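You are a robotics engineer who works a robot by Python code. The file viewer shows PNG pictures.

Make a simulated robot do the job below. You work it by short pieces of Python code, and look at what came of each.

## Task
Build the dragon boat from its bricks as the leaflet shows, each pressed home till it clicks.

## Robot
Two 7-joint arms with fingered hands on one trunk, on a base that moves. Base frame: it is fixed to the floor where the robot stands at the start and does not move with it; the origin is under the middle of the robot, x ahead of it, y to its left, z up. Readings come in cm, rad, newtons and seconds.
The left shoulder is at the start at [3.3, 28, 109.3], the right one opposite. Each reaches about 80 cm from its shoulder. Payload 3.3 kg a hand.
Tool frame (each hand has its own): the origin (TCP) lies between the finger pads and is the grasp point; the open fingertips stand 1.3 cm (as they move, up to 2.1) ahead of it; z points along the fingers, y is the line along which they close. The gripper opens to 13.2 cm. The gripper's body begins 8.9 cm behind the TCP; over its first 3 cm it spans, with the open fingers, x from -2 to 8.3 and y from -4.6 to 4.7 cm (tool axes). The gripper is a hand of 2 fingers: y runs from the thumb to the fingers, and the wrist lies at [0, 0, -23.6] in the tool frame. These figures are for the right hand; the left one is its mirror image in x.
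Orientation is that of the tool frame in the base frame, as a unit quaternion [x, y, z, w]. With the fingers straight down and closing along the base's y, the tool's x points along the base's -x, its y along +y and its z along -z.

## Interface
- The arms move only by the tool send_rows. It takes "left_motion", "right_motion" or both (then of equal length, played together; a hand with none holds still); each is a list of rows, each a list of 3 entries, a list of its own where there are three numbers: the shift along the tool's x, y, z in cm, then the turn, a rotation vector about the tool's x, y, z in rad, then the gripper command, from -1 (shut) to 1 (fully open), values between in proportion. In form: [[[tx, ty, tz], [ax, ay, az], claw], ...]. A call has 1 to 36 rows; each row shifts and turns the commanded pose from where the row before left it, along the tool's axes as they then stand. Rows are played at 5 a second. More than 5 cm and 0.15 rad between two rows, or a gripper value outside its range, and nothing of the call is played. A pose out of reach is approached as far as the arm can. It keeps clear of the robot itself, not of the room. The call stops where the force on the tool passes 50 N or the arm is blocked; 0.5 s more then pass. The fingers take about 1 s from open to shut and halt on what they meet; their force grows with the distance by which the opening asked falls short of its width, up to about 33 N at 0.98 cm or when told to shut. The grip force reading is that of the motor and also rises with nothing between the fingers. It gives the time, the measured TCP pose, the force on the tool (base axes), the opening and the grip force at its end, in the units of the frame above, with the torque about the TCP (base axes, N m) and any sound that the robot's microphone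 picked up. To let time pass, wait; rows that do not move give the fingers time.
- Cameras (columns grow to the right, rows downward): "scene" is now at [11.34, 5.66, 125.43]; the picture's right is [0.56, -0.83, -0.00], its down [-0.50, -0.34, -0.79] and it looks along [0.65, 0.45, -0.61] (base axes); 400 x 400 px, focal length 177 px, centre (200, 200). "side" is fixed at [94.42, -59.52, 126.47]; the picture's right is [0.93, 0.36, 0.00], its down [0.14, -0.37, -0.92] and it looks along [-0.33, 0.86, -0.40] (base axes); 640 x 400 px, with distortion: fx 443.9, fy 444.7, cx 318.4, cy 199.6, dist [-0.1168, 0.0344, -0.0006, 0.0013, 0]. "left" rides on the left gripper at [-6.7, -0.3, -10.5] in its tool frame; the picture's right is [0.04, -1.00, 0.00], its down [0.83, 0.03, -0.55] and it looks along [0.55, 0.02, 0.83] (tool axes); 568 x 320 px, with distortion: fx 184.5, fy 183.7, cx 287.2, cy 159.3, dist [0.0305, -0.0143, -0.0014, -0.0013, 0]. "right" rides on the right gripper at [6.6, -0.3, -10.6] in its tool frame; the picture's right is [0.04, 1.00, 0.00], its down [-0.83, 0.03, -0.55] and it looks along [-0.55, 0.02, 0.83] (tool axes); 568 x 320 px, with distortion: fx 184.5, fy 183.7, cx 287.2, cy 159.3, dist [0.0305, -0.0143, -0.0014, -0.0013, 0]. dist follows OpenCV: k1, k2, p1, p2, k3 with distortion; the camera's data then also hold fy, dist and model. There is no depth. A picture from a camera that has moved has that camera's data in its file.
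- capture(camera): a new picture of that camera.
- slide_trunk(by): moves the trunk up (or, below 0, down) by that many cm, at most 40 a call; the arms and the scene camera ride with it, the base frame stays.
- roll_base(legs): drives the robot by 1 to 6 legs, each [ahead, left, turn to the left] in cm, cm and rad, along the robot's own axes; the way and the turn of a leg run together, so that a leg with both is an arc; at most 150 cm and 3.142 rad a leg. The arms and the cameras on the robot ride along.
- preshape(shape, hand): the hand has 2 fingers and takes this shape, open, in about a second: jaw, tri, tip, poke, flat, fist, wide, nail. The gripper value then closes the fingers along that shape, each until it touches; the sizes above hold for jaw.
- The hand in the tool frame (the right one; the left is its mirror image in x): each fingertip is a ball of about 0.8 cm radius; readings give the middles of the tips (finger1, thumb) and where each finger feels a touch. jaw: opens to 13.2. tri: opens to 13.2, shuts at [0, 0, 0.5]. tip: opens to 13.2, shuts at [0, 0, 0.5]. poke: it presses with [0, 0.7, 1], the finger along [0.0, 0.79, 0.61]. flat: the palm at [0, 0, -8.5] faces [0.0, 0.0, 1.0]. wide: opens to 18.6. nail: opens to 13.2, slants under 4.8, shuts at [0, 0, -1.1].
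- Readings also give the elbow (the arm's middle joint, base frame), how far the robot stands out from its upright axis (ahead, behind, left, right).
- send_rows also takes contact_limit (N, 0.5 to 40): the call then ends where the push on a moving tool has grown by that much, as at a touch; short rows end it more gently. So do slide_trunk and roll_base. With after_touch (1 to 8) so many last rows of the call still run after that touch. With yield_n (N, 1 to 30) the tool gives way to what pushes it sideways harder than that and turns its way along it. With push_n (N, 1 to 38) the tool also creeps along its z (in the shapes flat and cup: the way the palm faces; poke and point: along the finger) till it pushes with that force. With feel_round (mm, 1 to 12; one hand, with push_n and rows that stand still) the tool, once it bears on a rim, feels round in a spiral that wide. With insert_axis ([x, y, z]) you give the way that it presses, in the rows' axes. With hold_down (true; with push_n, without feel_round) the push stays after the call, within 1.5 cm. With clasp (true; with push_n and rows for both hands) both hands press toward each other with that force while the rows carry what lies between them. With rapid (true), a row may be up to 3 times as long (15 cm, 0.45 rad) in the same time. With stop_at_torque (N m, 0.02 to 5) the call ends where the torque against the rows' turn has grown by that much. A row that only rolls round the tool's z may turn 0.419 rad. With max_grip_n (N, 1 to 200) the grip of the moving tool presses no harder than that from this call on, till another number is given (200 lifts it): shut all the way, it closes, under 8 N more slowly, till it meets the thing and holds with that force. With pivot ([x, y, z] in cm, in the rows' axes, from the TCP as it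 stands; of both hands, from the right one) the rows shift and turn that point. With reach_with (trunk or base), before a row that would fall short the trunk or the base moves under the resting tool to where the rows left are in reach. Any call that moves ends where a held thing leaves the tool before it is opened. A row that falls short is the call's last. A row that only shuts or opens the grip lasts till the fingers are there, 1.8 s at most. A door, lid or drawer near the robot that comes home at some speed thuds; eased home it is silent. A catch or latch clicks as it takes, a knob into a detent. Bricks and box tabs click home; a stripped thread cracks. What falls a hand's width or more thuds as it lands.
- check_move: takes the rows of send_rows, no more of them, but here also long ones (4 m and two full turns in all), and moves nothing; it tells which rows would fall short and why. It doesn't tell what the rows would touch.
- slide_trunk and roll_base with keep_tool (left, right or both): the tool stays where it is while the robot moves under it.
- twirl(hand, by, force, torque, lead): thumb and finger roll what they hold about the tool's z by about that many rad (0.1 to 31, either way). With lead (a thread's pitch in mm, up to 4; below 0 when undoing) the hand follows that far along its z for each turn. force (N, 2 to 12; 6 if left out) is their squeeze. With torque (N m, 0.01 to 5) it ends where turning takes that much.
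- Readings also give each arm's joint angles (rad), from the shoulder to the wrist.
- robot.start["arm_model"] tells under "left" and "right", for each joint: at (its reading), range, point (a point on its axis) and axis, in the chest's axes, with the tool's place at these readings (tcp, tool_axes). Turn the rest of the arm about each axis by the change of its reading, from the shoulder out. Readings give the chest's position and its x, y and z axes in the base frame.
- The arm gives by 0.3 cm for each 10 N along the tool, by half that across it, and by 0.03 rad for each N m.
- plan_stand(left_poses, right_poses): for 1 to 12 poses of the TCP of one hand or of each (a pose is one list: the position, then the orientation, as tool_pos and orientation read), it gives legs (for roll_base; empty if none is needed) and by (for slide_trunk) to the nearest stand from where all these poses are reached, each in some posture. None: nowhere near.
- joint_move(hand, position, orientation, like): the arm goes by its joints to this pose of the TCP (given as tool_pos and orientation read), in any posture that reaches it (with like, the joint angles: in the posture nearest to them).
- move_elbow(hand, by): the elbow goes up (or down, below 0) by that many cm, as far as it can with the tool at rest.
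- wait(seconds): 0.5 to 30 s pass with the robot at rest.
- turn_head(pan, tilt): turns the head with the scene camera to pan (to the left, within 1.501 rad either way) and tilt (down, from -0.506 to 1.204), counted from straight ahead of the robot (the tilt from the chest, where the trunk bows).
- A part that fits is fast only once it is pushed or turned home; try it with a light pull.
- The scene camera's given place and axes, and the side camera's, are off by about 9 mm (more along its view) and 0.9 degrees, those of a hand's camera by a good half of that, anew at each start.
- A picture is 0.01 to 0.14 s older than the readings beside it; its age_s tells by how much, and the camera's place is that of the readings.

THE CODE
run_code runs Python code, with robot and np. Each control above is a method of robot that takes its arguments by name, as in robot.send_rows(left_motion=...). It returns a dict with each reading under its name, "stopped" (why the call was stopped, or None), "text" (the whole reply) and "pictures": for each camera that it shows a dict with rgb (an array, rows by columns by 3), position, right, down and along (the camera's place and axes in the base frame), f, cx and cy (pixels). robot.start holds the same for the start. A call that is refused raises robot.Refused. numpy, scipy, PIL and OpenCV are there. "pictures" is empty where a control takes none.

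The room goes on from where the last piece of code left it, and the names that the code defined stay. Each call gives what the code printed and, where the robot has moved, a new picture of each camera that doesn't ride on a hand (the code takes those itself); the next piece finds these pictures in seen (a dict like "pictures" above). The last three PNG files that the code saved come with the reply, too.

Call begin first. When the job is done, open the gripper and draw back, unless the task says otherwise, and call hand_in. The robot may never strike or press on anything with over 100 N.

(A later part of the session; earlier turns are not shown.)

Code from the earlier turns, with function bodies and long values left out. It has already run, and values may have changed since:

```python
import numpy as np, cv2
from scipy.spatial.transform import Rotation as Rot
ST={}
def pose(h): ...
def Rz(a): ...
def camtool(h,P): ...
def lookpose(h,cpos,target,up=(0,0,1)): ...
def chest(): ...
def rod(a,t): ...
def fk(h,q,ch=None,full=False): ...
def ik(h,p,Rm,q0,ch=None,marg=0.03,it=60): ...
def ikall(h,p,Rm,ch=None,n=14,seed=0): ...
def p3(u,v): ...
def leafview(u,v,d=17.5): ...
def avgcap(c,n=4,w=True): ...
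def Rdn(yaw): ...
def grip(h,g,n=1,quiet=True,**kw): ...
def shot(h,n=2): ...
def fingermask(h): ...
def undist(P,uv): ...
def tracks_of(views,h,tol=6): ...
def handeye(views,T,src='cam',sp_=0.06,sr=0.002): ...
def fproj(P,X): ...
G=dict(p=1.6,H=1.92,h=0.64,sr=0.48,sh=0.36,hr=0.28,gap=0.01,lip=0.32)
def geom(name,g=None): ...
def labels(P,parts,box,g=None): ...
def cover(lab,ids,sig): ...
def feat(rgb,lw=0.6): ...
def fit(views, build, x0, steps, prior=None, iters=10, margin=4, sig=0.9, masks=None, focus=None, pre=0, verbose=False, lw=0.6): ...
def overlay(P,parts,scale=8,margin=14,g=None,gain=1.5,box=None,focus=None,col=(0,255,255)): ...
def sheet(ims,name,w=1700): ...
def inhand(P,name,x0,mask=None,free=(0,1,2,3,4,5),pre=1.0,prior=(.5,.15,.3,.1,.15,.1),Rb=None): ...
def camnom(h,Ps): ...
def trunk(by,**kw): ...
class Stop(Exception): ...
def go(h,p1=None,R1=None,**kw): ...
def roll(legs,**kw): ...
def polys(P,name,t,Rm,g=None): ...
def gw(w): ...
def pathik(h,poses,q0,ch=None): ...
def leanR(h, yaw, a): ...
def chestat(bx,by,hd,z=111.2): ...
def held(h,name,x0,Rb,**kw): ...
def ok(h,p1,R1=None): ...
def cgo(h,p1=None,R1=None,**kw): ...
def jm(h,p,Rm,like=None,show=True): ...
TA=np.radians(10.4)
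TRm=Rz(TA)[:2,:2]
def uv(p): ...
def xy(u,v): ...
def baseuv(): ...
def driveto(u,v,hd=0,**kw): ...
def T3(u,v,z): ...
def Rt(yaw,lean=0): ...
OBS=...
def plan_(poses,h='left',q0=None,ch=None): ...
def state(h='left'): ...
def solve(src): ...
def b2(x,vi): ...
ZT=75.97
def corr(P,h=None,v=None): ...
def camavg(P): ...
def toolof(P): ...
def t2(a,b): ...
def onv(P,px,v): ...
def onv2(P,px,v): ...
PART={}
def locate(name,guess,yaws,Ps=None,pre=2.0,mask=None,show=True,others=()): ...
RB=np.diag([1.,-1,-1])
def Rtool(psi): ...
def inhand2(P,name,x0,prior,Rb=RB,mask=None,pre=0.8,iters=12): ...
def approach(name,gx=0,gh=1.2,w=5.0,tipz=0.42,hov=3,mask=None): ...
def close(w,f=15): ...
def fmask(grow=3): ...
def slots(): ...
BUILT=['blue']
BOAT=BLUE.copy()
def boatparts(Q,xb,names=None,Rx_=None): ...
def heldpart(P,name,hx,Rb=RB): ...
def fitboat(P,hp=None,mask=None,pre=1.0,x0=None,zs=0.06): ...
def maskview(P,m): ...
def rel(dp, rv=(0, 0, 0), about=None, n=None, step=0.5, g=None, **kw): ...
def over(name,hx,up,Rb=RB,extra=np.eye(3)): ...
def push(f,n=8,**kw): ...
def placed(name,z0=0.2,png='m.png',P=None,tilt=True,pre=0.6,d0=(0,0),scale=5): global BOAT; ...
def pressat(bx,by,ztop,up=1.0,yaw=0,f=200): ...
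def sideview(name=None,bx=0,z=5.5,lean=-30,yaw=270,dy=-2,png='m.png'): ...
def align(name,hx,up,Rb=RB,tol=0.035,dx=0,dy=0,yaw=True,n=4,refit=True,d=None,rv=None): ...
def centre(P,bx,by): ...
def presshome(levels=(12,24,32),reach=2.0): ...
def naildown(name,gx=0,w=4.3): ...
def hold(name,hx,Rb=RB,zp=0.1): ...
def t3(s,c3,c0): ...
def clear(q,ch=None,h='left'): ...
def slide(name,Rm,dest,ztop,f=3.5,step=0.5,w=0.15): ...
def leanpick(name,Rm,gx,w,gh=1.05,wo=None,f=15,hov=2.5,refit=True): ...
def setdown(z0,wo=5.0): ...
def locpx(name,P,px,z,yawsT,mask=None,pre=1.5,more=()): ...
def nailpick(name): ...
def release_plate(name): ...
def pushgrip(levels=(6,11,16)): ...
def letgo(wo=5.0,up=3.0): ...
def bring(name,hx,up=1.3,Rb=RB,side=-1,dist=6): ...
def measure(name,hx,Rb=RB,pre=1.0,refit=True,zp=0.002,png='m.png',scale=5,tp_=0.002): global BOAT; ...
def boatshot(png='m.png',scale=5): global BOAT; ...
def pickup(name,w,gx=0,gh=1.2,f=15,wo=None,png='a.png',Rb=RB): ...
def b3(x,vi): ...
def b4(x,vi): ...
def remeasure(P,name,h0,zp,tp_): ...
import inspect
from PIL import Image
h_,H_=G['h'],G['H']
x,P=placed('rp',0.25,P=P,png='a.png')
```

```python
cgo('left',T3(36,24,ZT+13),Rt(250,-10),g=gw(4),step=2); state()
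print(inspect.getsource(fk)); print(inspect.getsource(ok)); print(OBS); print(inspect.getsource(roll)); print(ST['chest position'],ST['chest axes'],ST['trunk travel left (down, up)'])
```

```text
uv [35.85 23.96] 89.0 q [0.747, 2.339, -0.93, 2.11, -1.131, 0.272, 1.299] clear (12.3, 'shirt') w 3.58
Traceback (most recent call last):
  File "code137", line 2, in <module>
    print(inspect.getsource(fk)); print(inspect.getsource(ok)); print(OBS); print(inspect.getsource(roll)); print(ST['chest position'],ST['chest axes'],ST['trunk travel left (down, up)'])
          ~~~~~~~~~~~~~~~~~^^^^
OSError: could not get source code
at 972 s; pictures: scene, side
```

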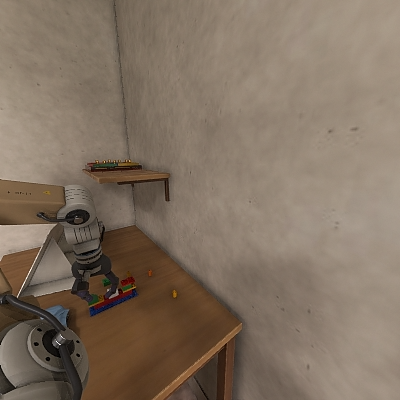

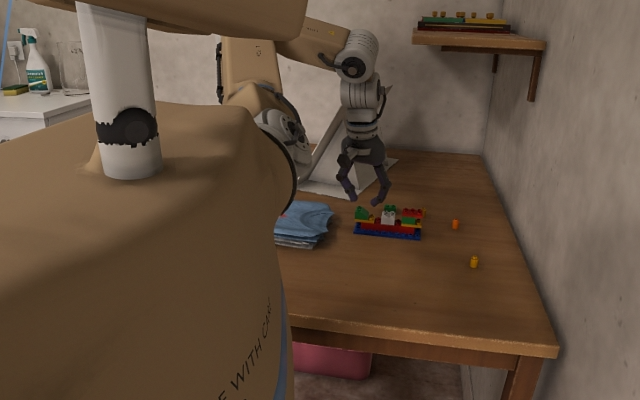

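```python
def chat(u,v,dz=0):
    cp,cR=chest(); b=ST['robot x, y, heading']; return cp+np.r_[xy(u,v)-np.array(b[:2]),dz],cR
def slotpose(name,yaw,hz,up):
    return BOAT[:3]+Rz(BOAT[3])@np.array(slots()[name])+[0,0,hz+up],leanR('left',np.degrees(BOAT[3])+yaw,0)
xc=PART['cone']
for b in [(30,-30,0),(33,-29,-3),(35,-31,0),(35,-31,-4)]:
    for yaw in (200,240):
        print(b,yaw); ch=chat(*b)
        plan_([(np.r_[xc[:2],ZT+5],Rt(yaw)),(np.r_[xc[:2],ZT+1.5],Rt(yaw)),(T3(50,30,ZT+6),Rt(yaw)),slotpose('cone',270,1.55,1.5)],ch=ch)
```

```text
(30, -30, 0) 200
[57.6 40.5] 81.0 e 0.0 m 0.49 [-0.64  2.08 -0.21  1.06 -0.81  0.78  0.3 ] (6.0, 'shelf')
[57.6 40.5] 77.5 e 0.01 m 0.41 [-0.75  2.06 -0.21  1.08 -0.65  0.75  0.41] (8.4, 'shelf')
[50. 30.] 82.0 e 0.01 m 0.45 [ 0.23  2.12 -0.73  1.88 -0.91  0.37  0.53] (11.6, 'shelf')
[33.6 34.6] 84.1 e 0.0 m 0.19 [ 0.72  2.37 -1.37  1.86 -0.9   0.44  1.26] (7.1, 'shirt')
(30, -30, 0) 240
[57.6 40.5] 81.0 e 0.0 m 0.49 [-0.64  2.07 -0.19  1.05 -0.84  0.77  0.98] (5.9, 'shelf')
[57.6 40.5] 77.5 e 0.01 m 0.4 [-0.75  2.06 -0.2   1.07 -0.66  0.75  1.1 ] (8.4, 'shelf')
[50. 30.] 82.0 e 0.01 m 0.45 [ 0.24  2.12 -0.73  1.88 -0.92  0.37  1.22] (11.6, 'shelf')
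[33.6 34.6] 84.1 e 0.0 m 0.19 [ 0.7   2.38 -1.38  1.86 -0.87  0.45  1.27] (7.1, 'shirt')
(33, -29, -3) 200
[57.6 40.5] 81.0 e 0.01 m 0.5 [-0.3   2.07 -0.37  1.22 -0.96  0.69  0.22] (5.4, 'shelf')
[57.6 40.5] 77.5 e 0.01 m 0.54 [-0.38  2.03 -0.37  1.24 -0.86  0.65  0.28] (7.7, 'shelf')
[50. 30.] 82.0 e 0.01 m 0.35 [ 0.43  2.21 -0.83  1.99 -0.98  0.4   0.51] (11.8, 'shelf')
[33.6 34.6] 84.1 e 0.0 m 0.07 [ 0.79  2.49 -1.37  1.9  -0.99  0.49  1.17] (7.1, 'shirt')
(33, -29, -3) 240
[57.6 40.5] 81.0 e 0.01 m 0.46 [-0.3   2.05 -0.34  1.21 -1.01  0.67  0.89] (5.2, 'shelf')
[57.6 40.5] 77.5 e 0.01 m 0.55 [-0.38  2.02 -0.35  1.23 -0.88  0.64  0.97] (7.7, 'shelf')
[50. 30.] 82.0 e 0.01 m 0.36 [ 0.43  2.21 -0.83  1.99 -0.99  0.4   1.2 ] (11.7, 'shelf')
[33.6 34.6] 84.1 e 0.0 m 0.07 [ 0.78  2.49 -1.37  1.9  -0.98  0.49  1.18] (7.1, 'shirt')
(35, -31, 0) 200
[57.6 40.5] 81.0 e 0.01 m 0.51 [-0.34  1.98 -0.37  1.13 -0.96  0.66  0.13] (5.1, 'shelf')
[57.6 40.5] 77.5 e 0.0 m 0.61 [-0.46  1.95 -0.37  1.15 -0.8   0.65  0.23] (7.7, 'shelf')
[50. 30.] 82.0 e 0.01 m 0.39 [ 0.46  2.18 -0.99  1.93 -0.9   0.35  0.42] (11.5, 'shelf')
[33.6 34.6] 84.1 e 0.0 m 0.13 [ 0.77  2.43 -1.52  1.8  -0.85  0.48  1.12] (7.1, 'shirt')
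(35, -31, 0) 240
[57.6 40.5] 81.0 e 0.01 m 0.47 [-0.34  1.96 -0.34  1.12 -1.    0.65  0.8 ] (5.0, 'shelf')
[57.6 40.5] 77.5 e 0.0 m 0.62 [-0.46  1.95 -0.36  1.14 -0.81  0.65  0.92] (7.7, 'shelf')
[50. 30.] 82.0 e 0.01 m 0.39 [ 0.47  2.17 -0.99  1.93 -0.91  0.35  1.12] (11.4, 'shelf')
[33.6 34.6] 84.1 e 0.0 m 0.13 [ 0.74  2.44 -1.53  1.8  -0.82  0.49  1.13] (7.1, 'shirt')
(35, -31, -4) 200
[57.6 40.5] 81.0 e 0.01 m 0.49 [-0.28  2.08 -0.47  1.15 -0.94  0.76  0.15] (5.8, 'shelf')
[57.6 40.5] 77.5 e 0.01 m 0.54 [-0.33  2.03 -0.46  1.17 -0.85  0.71  0.21] (8.1, 'wall')
[50. 30.] 82.0 e 0.01 m 0.31 [ 0.48  2.25 -0.91  1.93 -0.99  0.44  0.4 ] (12.1, 'shelf')
[33.6 34.6] 84.1 e 0.0 m 0.07 [ 0.75  2.49 -1.41  1.78 -0.98  0.56  1.07] (7.1, 'shirt')
(35, -31, -4) 240
[57.6 40.5] 81.0 e 0.01 m 0.48 [-0.27  2.06 -0.44  1.14 -0.99  0.75  0.82] (5.7, 'shelf')
[57.6 40.5] 77.5 e 0.01 m 0.54 [-0.33  2.02 -0.45  1.17 -0.87  0.71  0.9 ] (8.1, 'wall')
[50. 30.] 82.0 e 0.01 m 0.32 [ 0.48  2.25 -0.91  1.93 -0.99  0.44  1.1 ] (12.0, 'shelf')
[33.6 34.6] 84.1 e 0.0 m 0.07 [ 0.75  2.5  -1.41  1.78 -0.97  0.56  1.07] (7.1, 'shirt')
at 972 s; pictures: none, as the robot has not moved
```

```python
cgo('left',T3(42,20,ZT+13),Rt(220),step=2)
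driveto(30,-30); state()
cgo('left',T3(53,30,ZT+9.5),Rt(220),step=2); 
cgo('left',T3(56.5,37,ZT+5.5),Rt(220),g=gw(4),step=1.5); state()
P=shot('left'); x=locate('cone',PART['cone'],[0],Ps=[P],pre=1.5); Image.fromarray(cv2.resize(np.ascontiguousarray(P['rgb']),None,fx=2,fy=2)).save('l.png')
```

```text
roll [76.47, -30.2, 0.18] None []
base uv (array([ 30.349, -30.134]), np.float64(-0.0867596876451826)) stands out [28.0, 29.5, 64.1, 77.4]
uv [50.08 28.13] 88.86 q [0.424, 2.196, -0.592, 1.958, -1.189, 0.471, 0.885] clear (11.0, 'shelf') w 4.0
uv [56.57 37.03] 81.71 q [-0.295, 2.005, -0.241, 1.321, -1.042, 0.543, 0.627] clear (6.7, 'shelf') w 4.0
cone [90.439 44.233  0.046] uv [57.525 40.555] yawT -7.8 res 3.3
at 978 s; pictures: scene, side, loc.png, l.png
```

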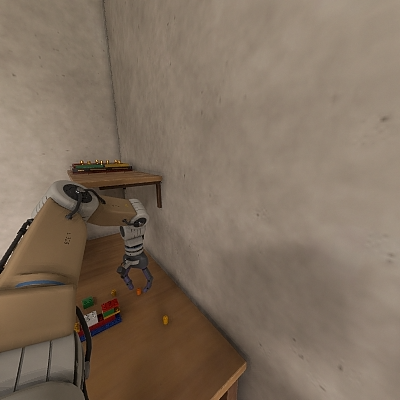

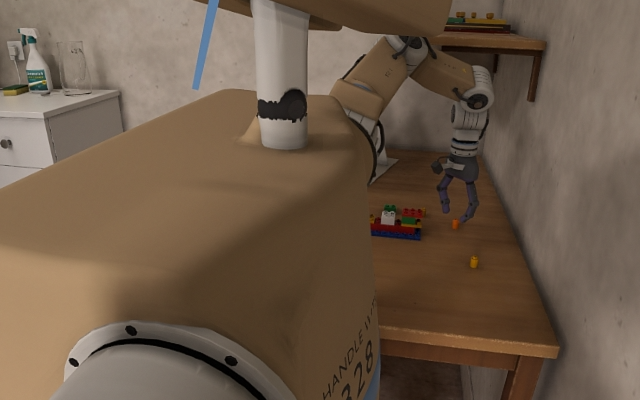

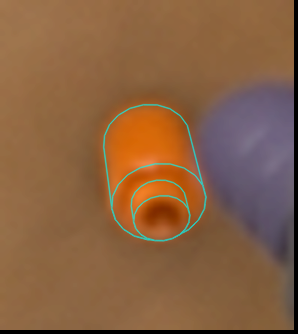

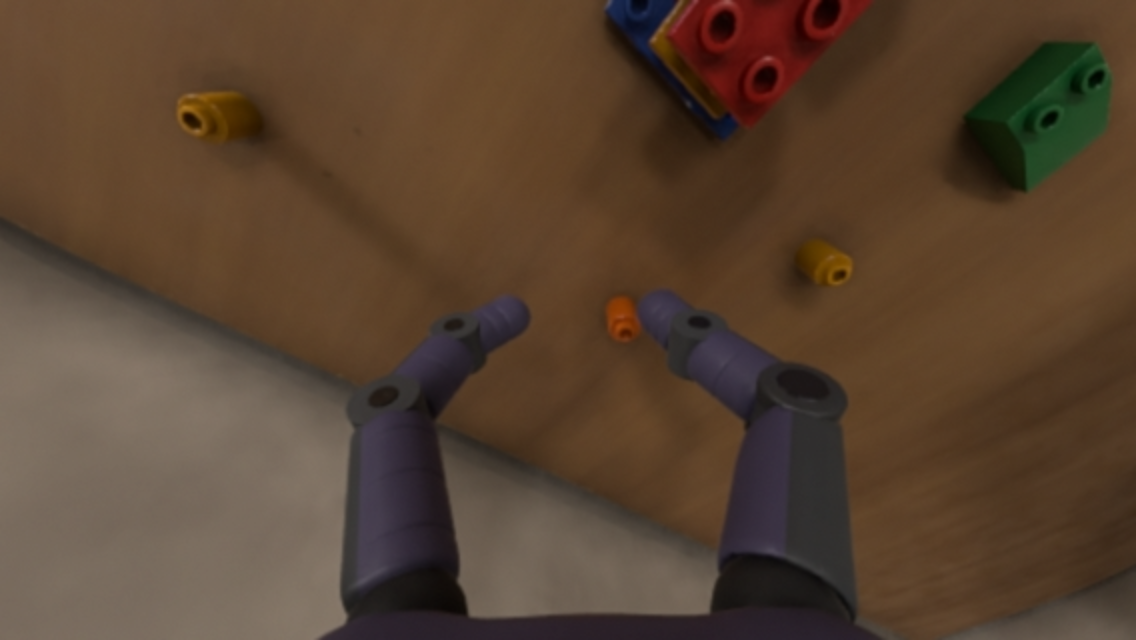

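```python
def roundpick(name,yawT,gh=1.15,f=10,wo=3.4):
    x=PART[name].copy(); x[2]=np.radians(yawT-180)+TA; PART[name]=x; Rm=Rtool(x[2]); pg=np.r_[x[:2],ZT+gh+0.42]
    cgo('left',pg+[0,0,2.8],Rm,g=gw(wo),step=1.0); grip('left',gw(wo),1)
    cgo('left',pg,Rm,step=0.5,contact_limit=3)
    for k in range(3):
        P=shot('left'); x=locate(name,x,[x[2]],Ps=[P],pre=0.8,mask=fmask(-2)); tp,tR=toolof(P); ft=np.mean(ST['left_fingertips'],0)
        e=np.r_[x[:2],ZT+gh]-(tp+tR@[ft[0],ft[1],0.42]); print('err (tool axes)',tR.T@e,ST['left_fingertips'])
        if abs((tR.T@e)[0])<0.07 and abs((tR.T@e)[1])<0.12 and abs(e[2])<0.1: break
        go('left',pose('left')[0]+e,None,step=0.2)
    close(1.6,f); m=fmask(-2)
    Pc=shot('left'); tp,tR=toolof(Pc); x0=np.r_[tR.T@(np.r_[x[:2],ZT]-tp),0,0,0]; print('expected',x0[:3])
    pr=[.3,.3,.002,.002,.002,.001]; x0[3:5]=Rot.from_matrix(tR.T@Rm).as_rotvec()[:2]
    h0,im0=inhand2(Pc,name,x0,pr,mask=m); print('on table',h0)
    go('left',pose('left')[0]+[0,0,2],None,step=0.5)
    Pl=shot('left'); h1,im1=inhand2(Pl,name,h0,pr,mask=m); h2,im2=inhand2(Pl,name,h1,[.3,.3,.002,.1,.1,.001],mask=m); print('lifted',h1,'free tilt',h2,ST['left_width'],ST['left_touch']); sheet([im0,im1],'a.png')
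    return h1
hx=roundpick('cone',220); state()
```

```text
cone [90.437 44.169  0.852] uv [57.512 40.493] yawT 38.4 res 2.8
err (tool axes) [0.003 0.068 0.029] [[-0.05, 2.39, 0.5], [-0.03, -2.58, 0.39]]
closed w 1.35 gf 10.5 [[-0.03, 1.39, 0.58], [-0.03, -1.24, 0.4]] [[-0.08, 0.97, 0.48], [0.02, -0.67, 0.45]] F [0.5, -0.1, 0.7]
expected [-0.045 -0.019  1.585]
on table [-0.007  0.113  1.585 -0.003  0.001  0.   ]
lifted [-0.003  0.116  1.585 -0.003  0.003  0.   ] free tilt [0.043 0.107 1.586 0.005 0.038 0.   ] 1.35 [[0.05, 0.88, 0.44], [0.04, -0.61, 0.39]]
uv [57.58 40.53] 79.54 q [-0.641, 2.028, -0.133, 1.065, -0.89, 0.705, 0.597] clear (6.5, 'shelf') w 1.35
at 986 s; pictures: scene, side, loc.png, a.png
```

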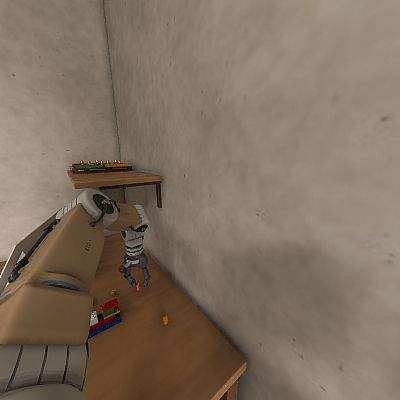

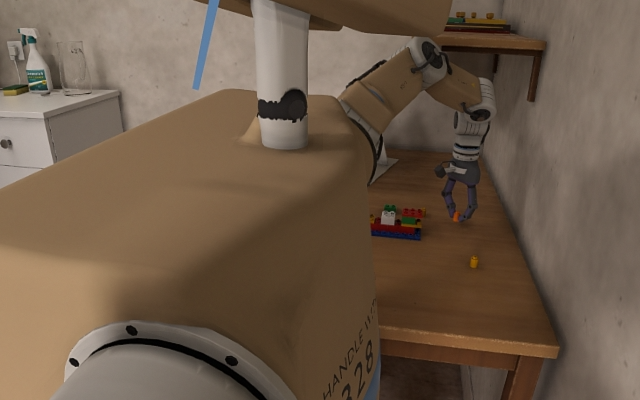

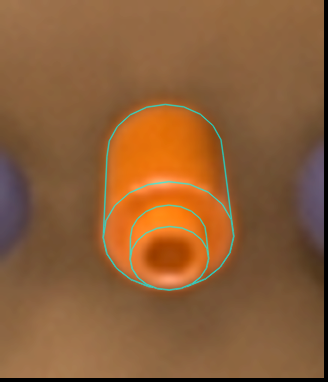

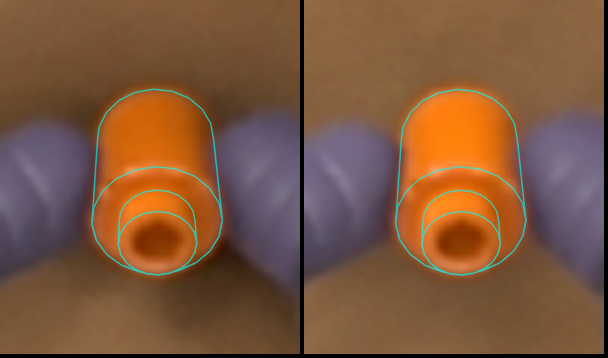

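```python
RB9=RB@Rz(-np.pi/2)
cgo('left',T3(55,32,ZT+5.5),None,step=1.2); cgo('left',T3(52,27,ZT+9.5),Rt(250),step=1.2,astep=0.07)
driveto(21,-36); state()
p,Rm=over('cone',hx*[1,1,1,0,0,0],1.3,RB9); print(uv(p),p[2]); plan_([(p+Rz(BOAT[3])@[0,-6,0.2],Rm),(p,Rm),(p-[0,0,1.3],Rm)])
bring('cone',hx,Rb=RB9)
d,rv,hx,P=measure('cone',hx,RB9,pre=1.0,zp=0.003); print(ST['left_width'],ST['left_touch'])
```

```text
roll [68.04, -37.69, 0.178] None []
base uv (array([ 20.705, -35.979]), np.float64(-0.20135124667134735)) stands out [28.0, 30.6, 61.5, 77.5]
uv [42.76 21.24] 85.62 q [0.36, 2.068, -0.541, 1.957, -1.194, 0.363, 1.473] clear (12.5, 'shirt') w 1.35
[33.533 34.593] 83.96056673883753
[33.4 28.6] 84.2 e 0.01 m 0.36 [ 0.53  2.2  -1.06  1.8  -0.96  0.44  1.45] (7.2, 'shirt')
[33.5 34.6] 84.0 e 0.01 m 0.45 [ 0.33  2.12 -1.03  1.47 -0.9   0.6   1.3 ] (7.0, 'shirt')
[33.5 34.6] 82.7 e 0.01 m 0.47 [ 0.32  2.1  -1.05  1.47 -0.85  0.58  1.32] (5.7, 'shirt')
uv [33.63 34.58] 84.03 q [0.45, 2.093, -1.019, 1.459, -1.04, 0.539, 1.227] clear (7.3, 'shirt') w 1.34
cone offset from slot [ 0.076 -0.043  1.306] rot [ 0.002 -0.004 -0.001] | boat [74.999 35.992 76.031  0.162] | in hand [-0.024  0.072  1.585 -0.004  0.002  0.   ] [4.8]
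1.34 [[0.02, 0.76, 0.42], [-0.1, -0.69, 0.32]]
at 999 s; pictures: scene, side, m.png
```

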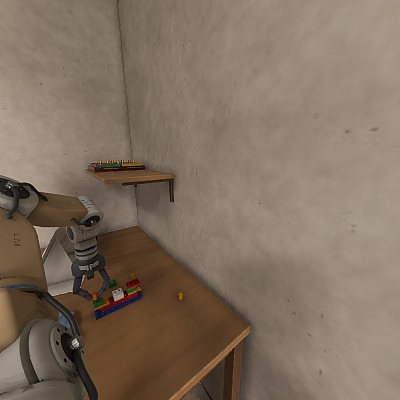

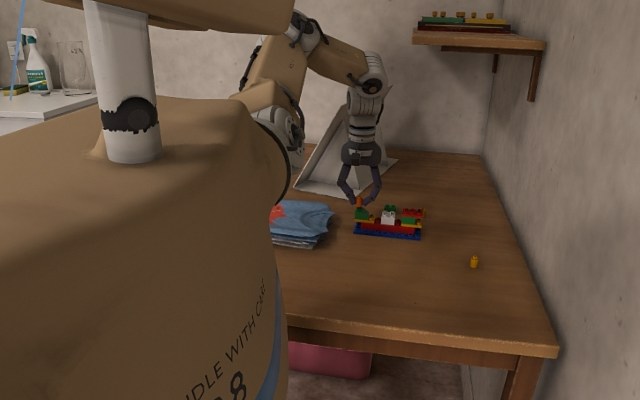

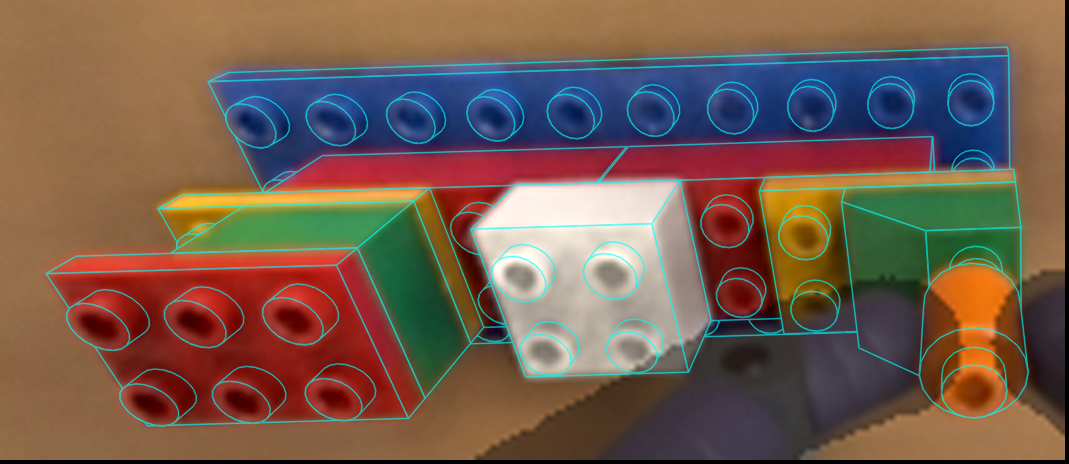

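```python
MG=-2
exec(inspect.getsource(measure).replace('m=fmask();','m=fmask(MG);').replace('scale=5','scale=7'))
hx=align('cone',hx,0.65,Rb=RB9,yaw=False,n=4)
d,rv,hx,P=measure('cone',hx,RB9,pre=0.5,zp=0.003); print(ST['left_fingertips'])
```

```text
cone offset from slot [ 0.077 -0.052  1.318] rot [ 0.003 -0.004 -0.001] | boat [75.006 35.998 76.019  0.162] | in hand [-0.028  0.082  1.586 -0.004  0.002  0.   ] [4.4]
cone offset from slot [0.11  0.008 0.69 ] rot [ 0.002 -0.005 -0.001] | boat [75.001 35.954 76.074  0.16 ] | in hand [-0.025  0.078  1.586 -0.004  0.003  0.   ] [4.4]
cone offset from slot [-0.131 -0.033  0.56 ] rot [ 0.003 -0.004 -0.001] | boat [74.953 36.103 76.02   0.159] | in hand [-0.026  0.08   1.586 -0.004  0.003  0.   ] [4.4]
cone offset from slot [0.013 0.037 0.672] rot [ 0.004 -0.004 -0.001] | boat [74.941 35.994 76.049  0.161] | in hand [-0.026  0.078  1.586 -0.004  0.003  0.   ] [4.4]
cone offset from slot [0.007 0.031 0.685] rot [ 0.004 -0.004 -0.001] | boat [74.944 35.999 76.037  0.161] | in hand [-0.028  0.078  1.586 -0.004  0.003  0.   ] [4.6]
[[-0.04, 1.47, 0.43], [-0.03, -1.24, 0.4]]
at 1004 s; pictures: scene, side, m.png
```

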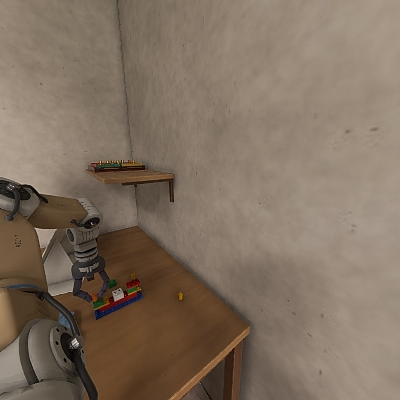

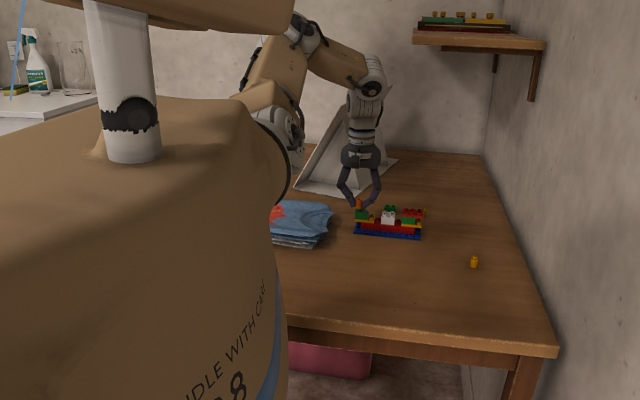

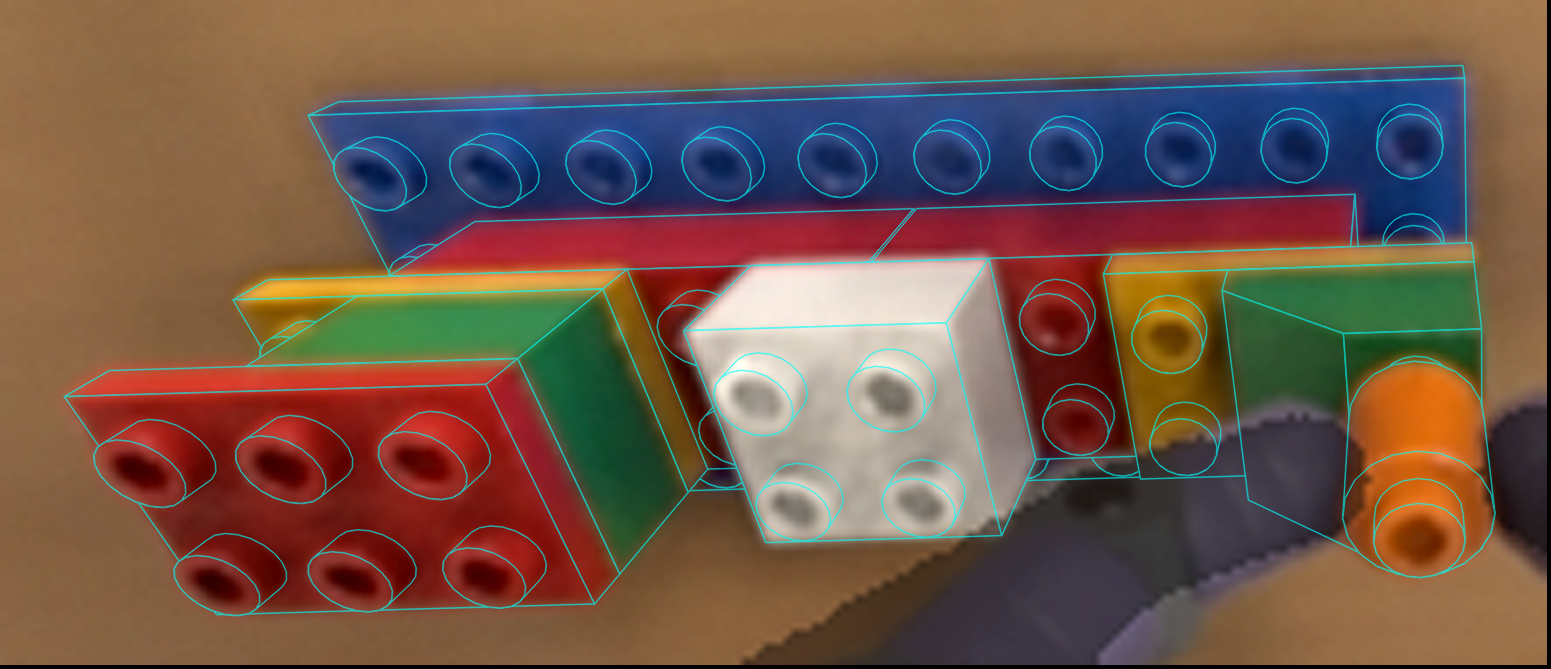

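```python
z0=pose('left')[0][2]
r=rel([0,0,-0.75],step=0.05,contact_limit=2); print('went down',z0-pose('left')[0][2])
d,rv,hx2,P=measure('cone',hx,RB9,pre=0.5,zp=0.003)
```

```text
t=1006.7 stopped=stopped in row 9 (left hand): the force on the tool changed by as much as was asked; the commanded pose now lies on the row's line, as far along as the tool got
  left p=[67.93, 34.12, 82.85] q=[0.649, 0.761, 0.0, 0.0] F=[1.1, 0.1, 1.1] T=[-0.01, -0.01, -0.02] w=1.35 gf=9.8
  | left_touch: [[0.06, 0.87, 0.38], [-0.14, -0.66, 0.35]]
  | left joints allow a turn about the tool's z of: [5.411, -1.92]
  | stopped in row 9 (left hand): the force on the tool changed by as much as was asked; the commanded pose now lies on the row's line, as far along as the tool got
went down 0.5100000000000051
cone offset from slot [ 0.001 -0.008  0.271] rot [ 0.005 -0.005 -0.001] | boat [74.985 35.968 76.068  0.162] | in hand [-0.004  0.073  1.586 -0.004  0.004  0.   ] [4.7]
at 1007 s; pictures: scene, side, m.png
```

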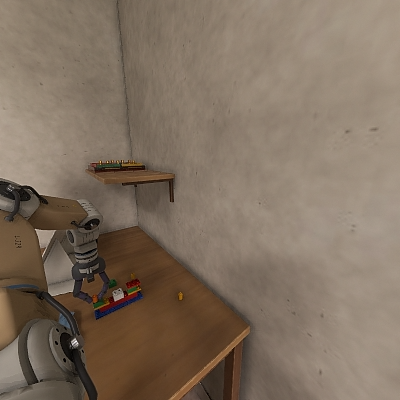

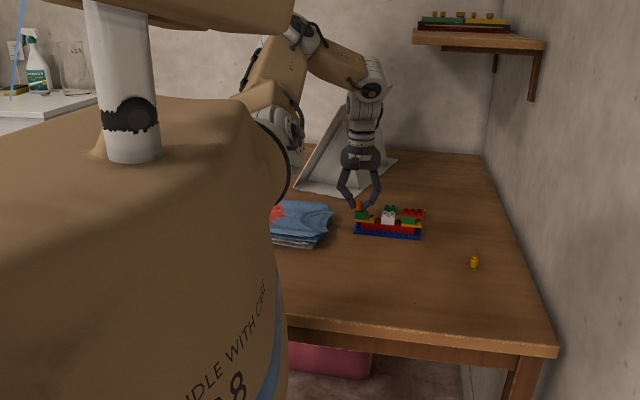

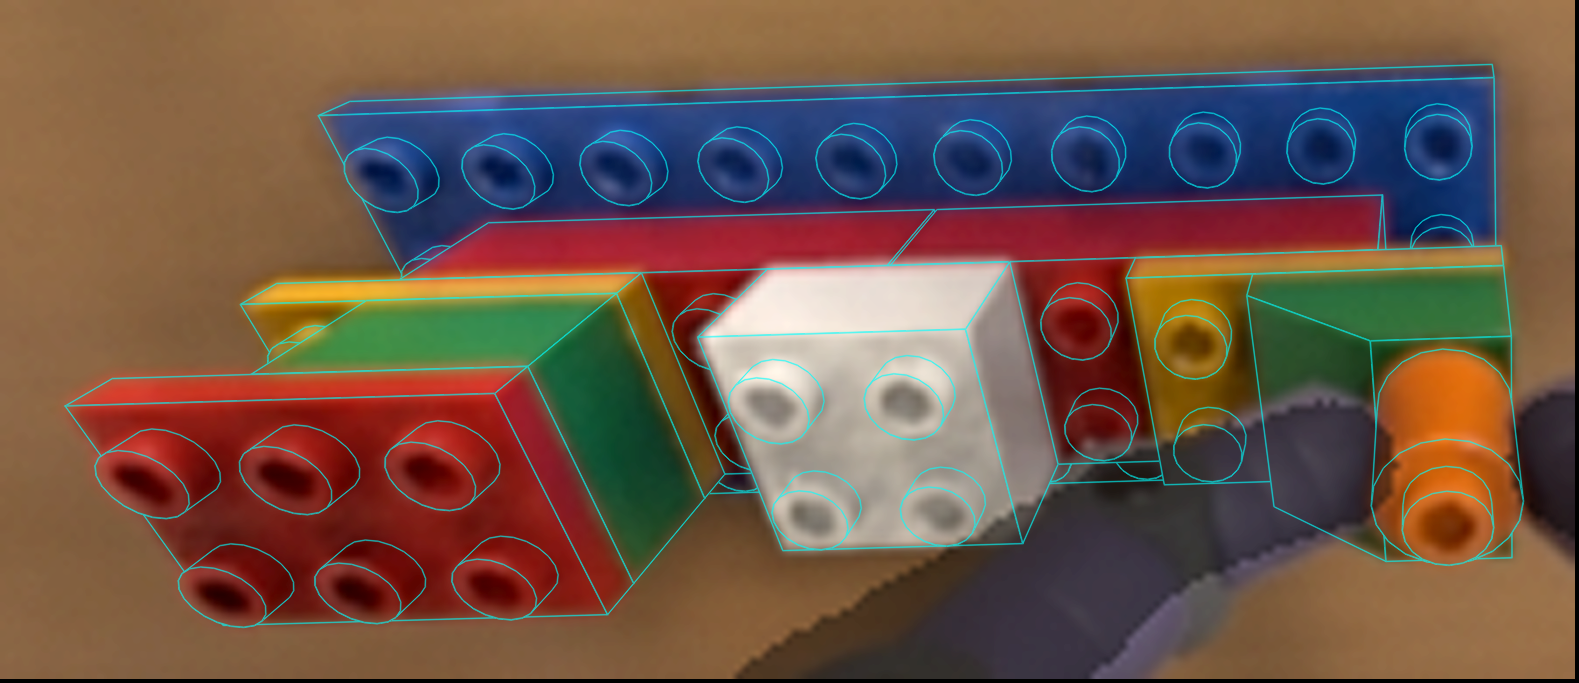

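```python
c=pushgrip((4,7,10))
d,rv,hx2,P=measure('cone',hx,RB9,pre=0.5,zp=0.05,tp_=0.02)
```

```text
t=1009.0 stopped=None
  left p=[67.8, 34.15, 82.99] q=[0.649, 0.761, 0.0, 0.0] F=[0.2, -0.1, 3.3] T=[0.01, -0.01, -0.02] w=1.4 gf=10.4
  | left_mean force: [0.44, 0.47, 2.69]
  | left_touch: [[0.05, 0.86, 0.37], [-0.08, -0.7, 0.42]]
  | right_mean force: [-0.11, -0.05, -0.03]
  | left joints allow a turn about the tool's z of: [5.411, -1.92]
  dz 0.14 [[-0.04, 1.47, 0.43], [-0.03, -1.24, 0.4]]
t=1010.8 stopped=None
  left p=[67.88, 34.12, 82.45] q=[0.648, 0.762, 0.0, -0.001] F=[-1.1, 2.3, 5.9] T=[0.04, 0.0, 0.01] w=1.37 gf=9.4
  | left_mean force: [-0.66, -0.02, 4.07]
  | left_touch: [[-0.01, 0.83, 0.43], [-0.02, -0.64, 0.39]]
  | right_mean force: [0.05, 0.0, 0.19]
  | left joints allow a turn about the tool's z of: [5.411, -1.92]
  | heard: click
  dz -0.54 [[0.13, 1.25, 0.42], [-0.03, -1.24, 0.4]]
CLICK
cone offset from slot [-0.038  0.178 -0.277] rot [ 0.01  -0.002 -0.01 ] | boat [75.047 35.905 76.063  0.171] | in hand [ 0.075  0.046  1.629 -0.001  0.009  0.   ] [4.7]
at 1011 s; pictures: scene, side, m.png
```

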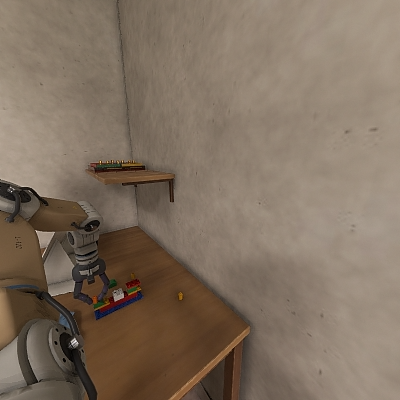

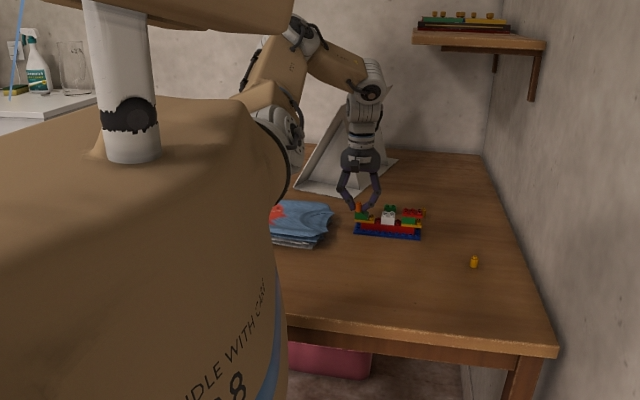

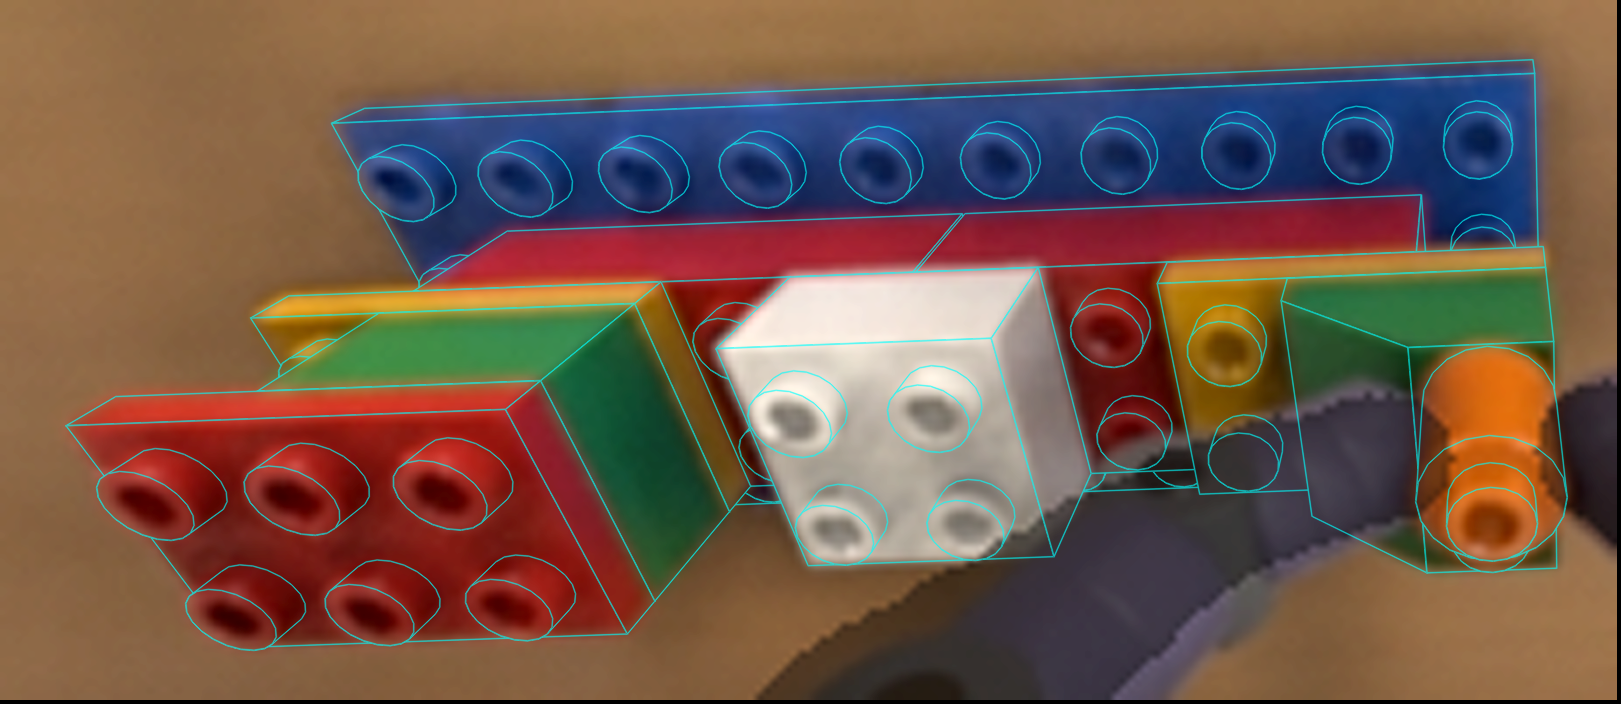

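```python
letgo(wo=3.6,up=3.0); BUILT.append('cone'); rel([0,0,0.8],step=1)
sideview(None,bx=-2,z=9.5,lean=-40,dy=-0.5); boatshot(); state()
```

```text
F [-0.1, -0.3, 5.0]
boat [75.004 35.92  76.069  0.17 ] [4.6]
uv [38.71 34.68] 85.57 q [0.346, 2.066, -0.757, 2.124, -1.21, -0.464, 1.953] clear (9.1, 'shirt') w 13.12
at 1019 s; pictures: scene, side, m.png
```

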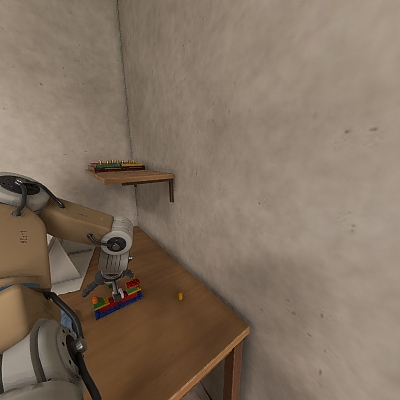

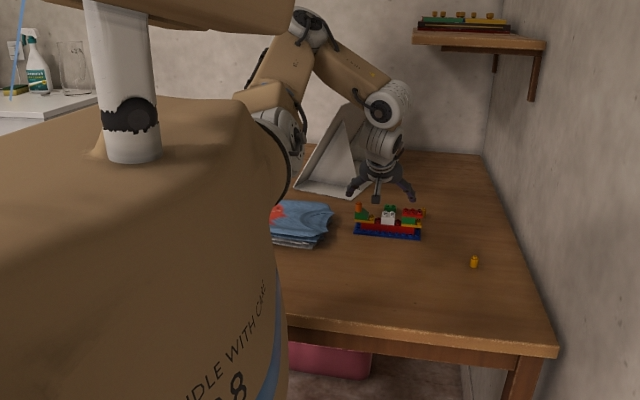

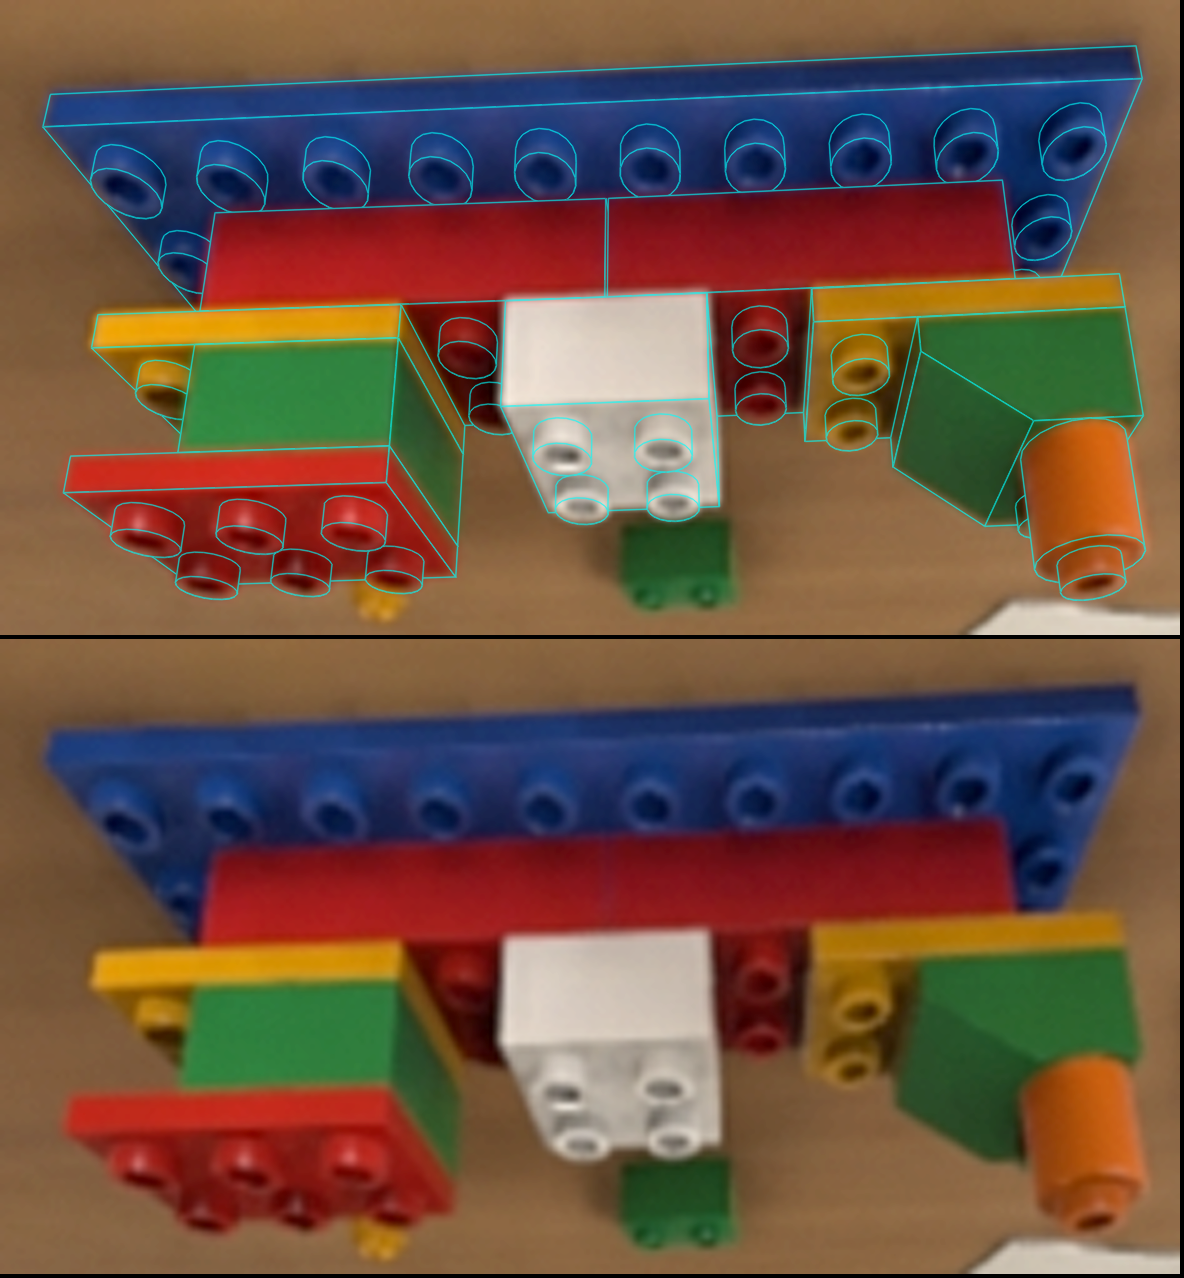

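```python
cgo('left',T3(40,27,ZT+12),Rt(265,-10),g=gw(5),step=2); state()
x=PART['g3']; Rm=Rtool(x[2]); pg=np.r_[x[:2],ZT+1.55]+Rm[:,0]*-0.8
for b in [(24,-28,0),(27,-29,0),(30,-30,0),(36,-31,0),(36,-28,0),(36,-31,-4)]:
    print(b); ch=chat(*b)
    plan_([(T3(41,38,ZT+9.5),Rm),(pg+[0,0,6],Rm),(pg+[0,0,3],Rm),(pg,Rm),(pg+[0,0,6.5]+np.r_[TRm@[0,-4],0],Rm),over('g3',np.array([0.8,0,1.55,0,0,0]),1.3)],ch=ch)
```

```text
uv [40.03 27.13] 87.85 q [0.499, 2.162, -0.684, 1.963, -1.204, 0.243, 1.634] clear (12.7, 'shirt') w 5.47
(24, -28, 0)
[41. 38.] 85.5 e 0.01 m 0.41 [ 0.31  2.15 -0.84  1.65 -0.98  0.52  1.51] (4.0, 'shelf')
[41.  46.9] 83.5 e 0.01 m 0.55 [-0.14  2.01 -0.72  1.09 -0.87  0.79  1.29] (0.2, 'shelf')
[41.  46.9] 80.5 e 0.01 m 0.61 [-0.17  1.95 -0.7   1.09 -0.81  0.74  1.32] (2.8, 'shelf')
[41.  46.9] 77.5 e 0.01 m 0.67 [-0.24  1.89 -0.65  1.07 -0.78  0.7   1.34] (5.1, 'shelf')
[41.  42.9] 84.0 e 0.01 m 0.48 [ 0.11  2.08 -0.82  1.38 -0.89  0.64  1.4 ] (1.3, 'shelf')
[45.6 35.1] 84.6 e 0.01 m 0.34 [ 0.02  2.23 -0.69  1.73 -0.75  0.54  0.16] (6.7, 'shelf')
(27, -29, 0)
[41. 38.] 85.5 e 0.01 m 0.39 [ 0.42  2.18 -0.98  1.65 -0.98  0.53  1.44] (3.9, 'shelf')
[41.  46.9] 83.5 e 0.0 m 0.57 [-0.02  2.   -0.86  1.07 -0.86  0.8   1.22] (0.2, 'shelf')
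[41.  46.9] 80.5 e 0.0 m 0.62 [-0.04  1.94 -0.86  1.07 -0.8   0.76  1.26] (2.8, 'shelf')
[41.  46.9] 77.5 e 0.0 m 0.69 [-0.08  1.88 -0.84  1.05 -0.77  0.72  1.27] (5.1, 'shelf')
[41.  42.9] 84.0 e 0.01 m 0.47 [ 0.21  2.09 -0.97  1.37 -0.87  0.65  1.34] (1.3, 'shelf')
[45.6 35.1] 84.6 e 0.01 m 0.32 [ 0.12  2.24 -0.84  1.75 -0.72  0.54  0.1 ] (6.7, 'shelf')
(30, -30, 0)
[41. 38.] 85.5 e 0.01 m 0.36 [ 0.5   2.21 -1.1   1.63 -0.96  0.54  1.36] (3.9, 'shelf')
[41.  46.9] 83.5 e 0.0 m 0.58 [ 0.08  1.99 -1.    1.03 -0.85  0.83  1.16] (0.3, 'shelf')
[41.  46.9] 80.5 e 0.0 m 0.64 [ 0.08  1.93 -1.02  1.04 -0.79  0.78  1.19] (2.9, 'shelf')
[41.  46.9] 77.5 e 0.0 m 0.7 [ 0.07  1.86 -1.02  1.02 -0.75  0.74  1.21] (5.2, 'shelf')
[41.  42.9] 84.0 e 0.01 m 0.46 [ 0.3   2.11 -1.1   1.35 -0.85  0.67  1.27] (1.3, 'shelf')
[45.6 35.1] 84.6 e 0.01 m 0.3 [ 0.2   2.27 -0.97  1.76 -0.68  0.55  0.04] (6.8, 'shelf')
(36, -31, 0)
[41. 38.] 85.5 e 0.01 m 0.29 [ 0.64  2.28 -1.31  1.62 -0.94  0.55  1.21] (3.8, 'shelf')
[41.  46.9] 83.5 e 0.01 m 0.57 [ 0.31  1.99 -1.28  1.   -0.84  0.86  1.03] (0.4, 'shelf')
[41.  46.9] 80.5 e 0.01 m 0.63 [ 0.36  1.94 -1.34  1.   -0.78  0.81  1.07] (2.9, 'shelf')
[41.  46.9] 77.5 e 0.01 m 0.69 [ 0.4   1.87 -1.41  0.99 -0.72  0.77  1.1 ] (5.2, 'shelf')
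[41.  42.9] 84.0 e 0.01 m 0.42 [ 0.47  2.14 -1.34  1.33 -0.82  0.7   1.15] (1.3, 'shelf')
[45.6 35.1] 84.6 e 0.02 m 0.24 [ 0.33  2.33 -1.22  1.79 -0.61  0.55 -0.08] (6.7, 'shelf')
(36, -28, 0)
[41. 38.] 85.5 e 0.02 m 0.23 [ 0.7   2.34 -1.3   1.79 -0.96  0.48  1.29] (3.5, 'shelf')
[41.  46.9] 83.5 e 0.01 m 0.47 [ 0.47  2.09 -1.33  1.25 -0.86  0.71  1.1 ] (-0.5, 'shelf')
[41.  46.9] 80.5 e 0.01 m 0.52 [ 0.5   2.04 -1.4   1.25 -0.79  0.67  1.14] (1.9, 'shelf')
[41.  46.9] 77.5 e 0.01 m 0.58 [ 0.53  1.98 -1.47  1.24 -0.72  0.63  1.17] (4.2, 'shelf')
[41.  42.9] 84.0 e 0.01 m 0.34 [ 0.55  2.22 -1.35  1.53 -0.83  0.6   1.22] (0.8, 'shelf')
[45.6 35.1] 84.6 e 0.02 m 0.21 [ 0.44  2.35 -1.2   1.93 -0.71  0.46 -0.05] (6.4, 'shelf')
(36, -31, -4)
[41. 38.] 85.5 e 0.02 m 0.22 [ 0.57  2.35 -1.22  1.6  -1.    0.64  1.18] (4.2, 'shelf')
[41.  46.9] 83.5 e 0.01 m 0.5 [ 0.23  2.07 -1.23  0.99 -0.86  0.95  1.02] (0.9, 'shelf')
[41.  46.9] 80.5 e 0.01 m 0.55 [ 0.28  2.02 -1.28  1.01 -0.81  0.88  1.05] (3.4, 'shelf')
[41.  46.9] 77.5 e 0.01 m 0.6 [ 0.33  1.96 -1.33  1.01 -0.77  0.83  1.08] (5.4, 'leaflet')
[41.  42.9] 84.0 e 0.01 m 0.35 [ 0.4   2.21 -1.27  1.32 -0.87  0.78  1.12] (1.8, 'shelf')
[45.6 35.1] 84.6 e 0.02 m 0.17 [ 0.38  2.39 -1.15  1.77 -0.75  0.63 -0.14] (7.0, 'shelf')
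at 1020 s; pictures: scene, side
```

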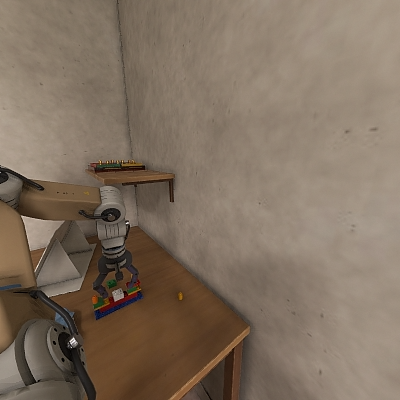

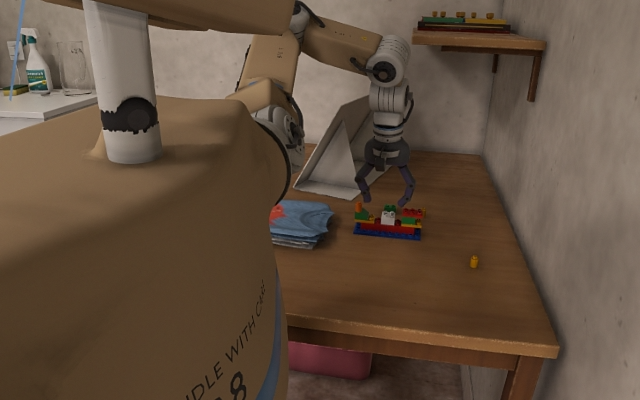

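```python
cgo('left',T3(40,22,ZT+12),Rt(270,-15),step=2)
driveto(27,-29); state()
path=[(T3(41,33,ZT+10),Rt(272,-20)),(T3(41,42,ZT+9.5),Rt(272,-20)),(T3(41,45,ZT+5),Rt(272,-20)),(T3(41,46,ZT+4.2),Rt(272,-8)),(T3(41,46.8,ZT+4.0),Rt(272,0)),(T3(41,46.8,ZT+1.55),Rt(272,0))]
plan_(path)
```

```text
roll [73.01, -29.8, 0.183] None []
base uv (array([ 27.018, -29.116]), np.float64(0.08512765089406452)) stands out [28.0, 30.1, 59.3, 77.4]
uv [46.38 28.86] 87.95 q [0.386, 2.213, -0.522, 2.255, -1.203, 0.155, 2.046] clear (16.5, 'shelf') w 4.95
[41. 33.] 86.0 e 0.0 m 0.23 [ 0.5   2.28 -0.87  2.28 -1.05 -0.04  1.94] (11.4, 'shirt')
[41. 42.] 85.5 e 0.01 m 0.36 [ 0.49  2.2  -1.    1.87 -0.96  0.06  1.6 ] (7.6, 'shelf')
[41. 45.] 81.0 e 0.01 m 0.49 [ 0.46  2.07 -1.09  1.71 -0.86  0.03  1.52] (7.0, 'shelf')
[41. 46.] 80.2 e 0.0 m 0.58 [ 0.31  1.99 -1.01  1.37 -0.86  0.4   1.34] (3.8, 'shelf')
[41.  46.8] 80.0 e 0.0 m 0.61 [-0.01  1.92 -0.85  1.07 -0.85  0.72  1.23] (3.1, 'shelf')
[41.  46.8] 77.5 e 0.0 m 0.67 [-0.05  1.87 -0.84  1.06 -0.8   0.7   1.26] (5.0, 'shelf')
at 1023 s; pictures: scene, side
```

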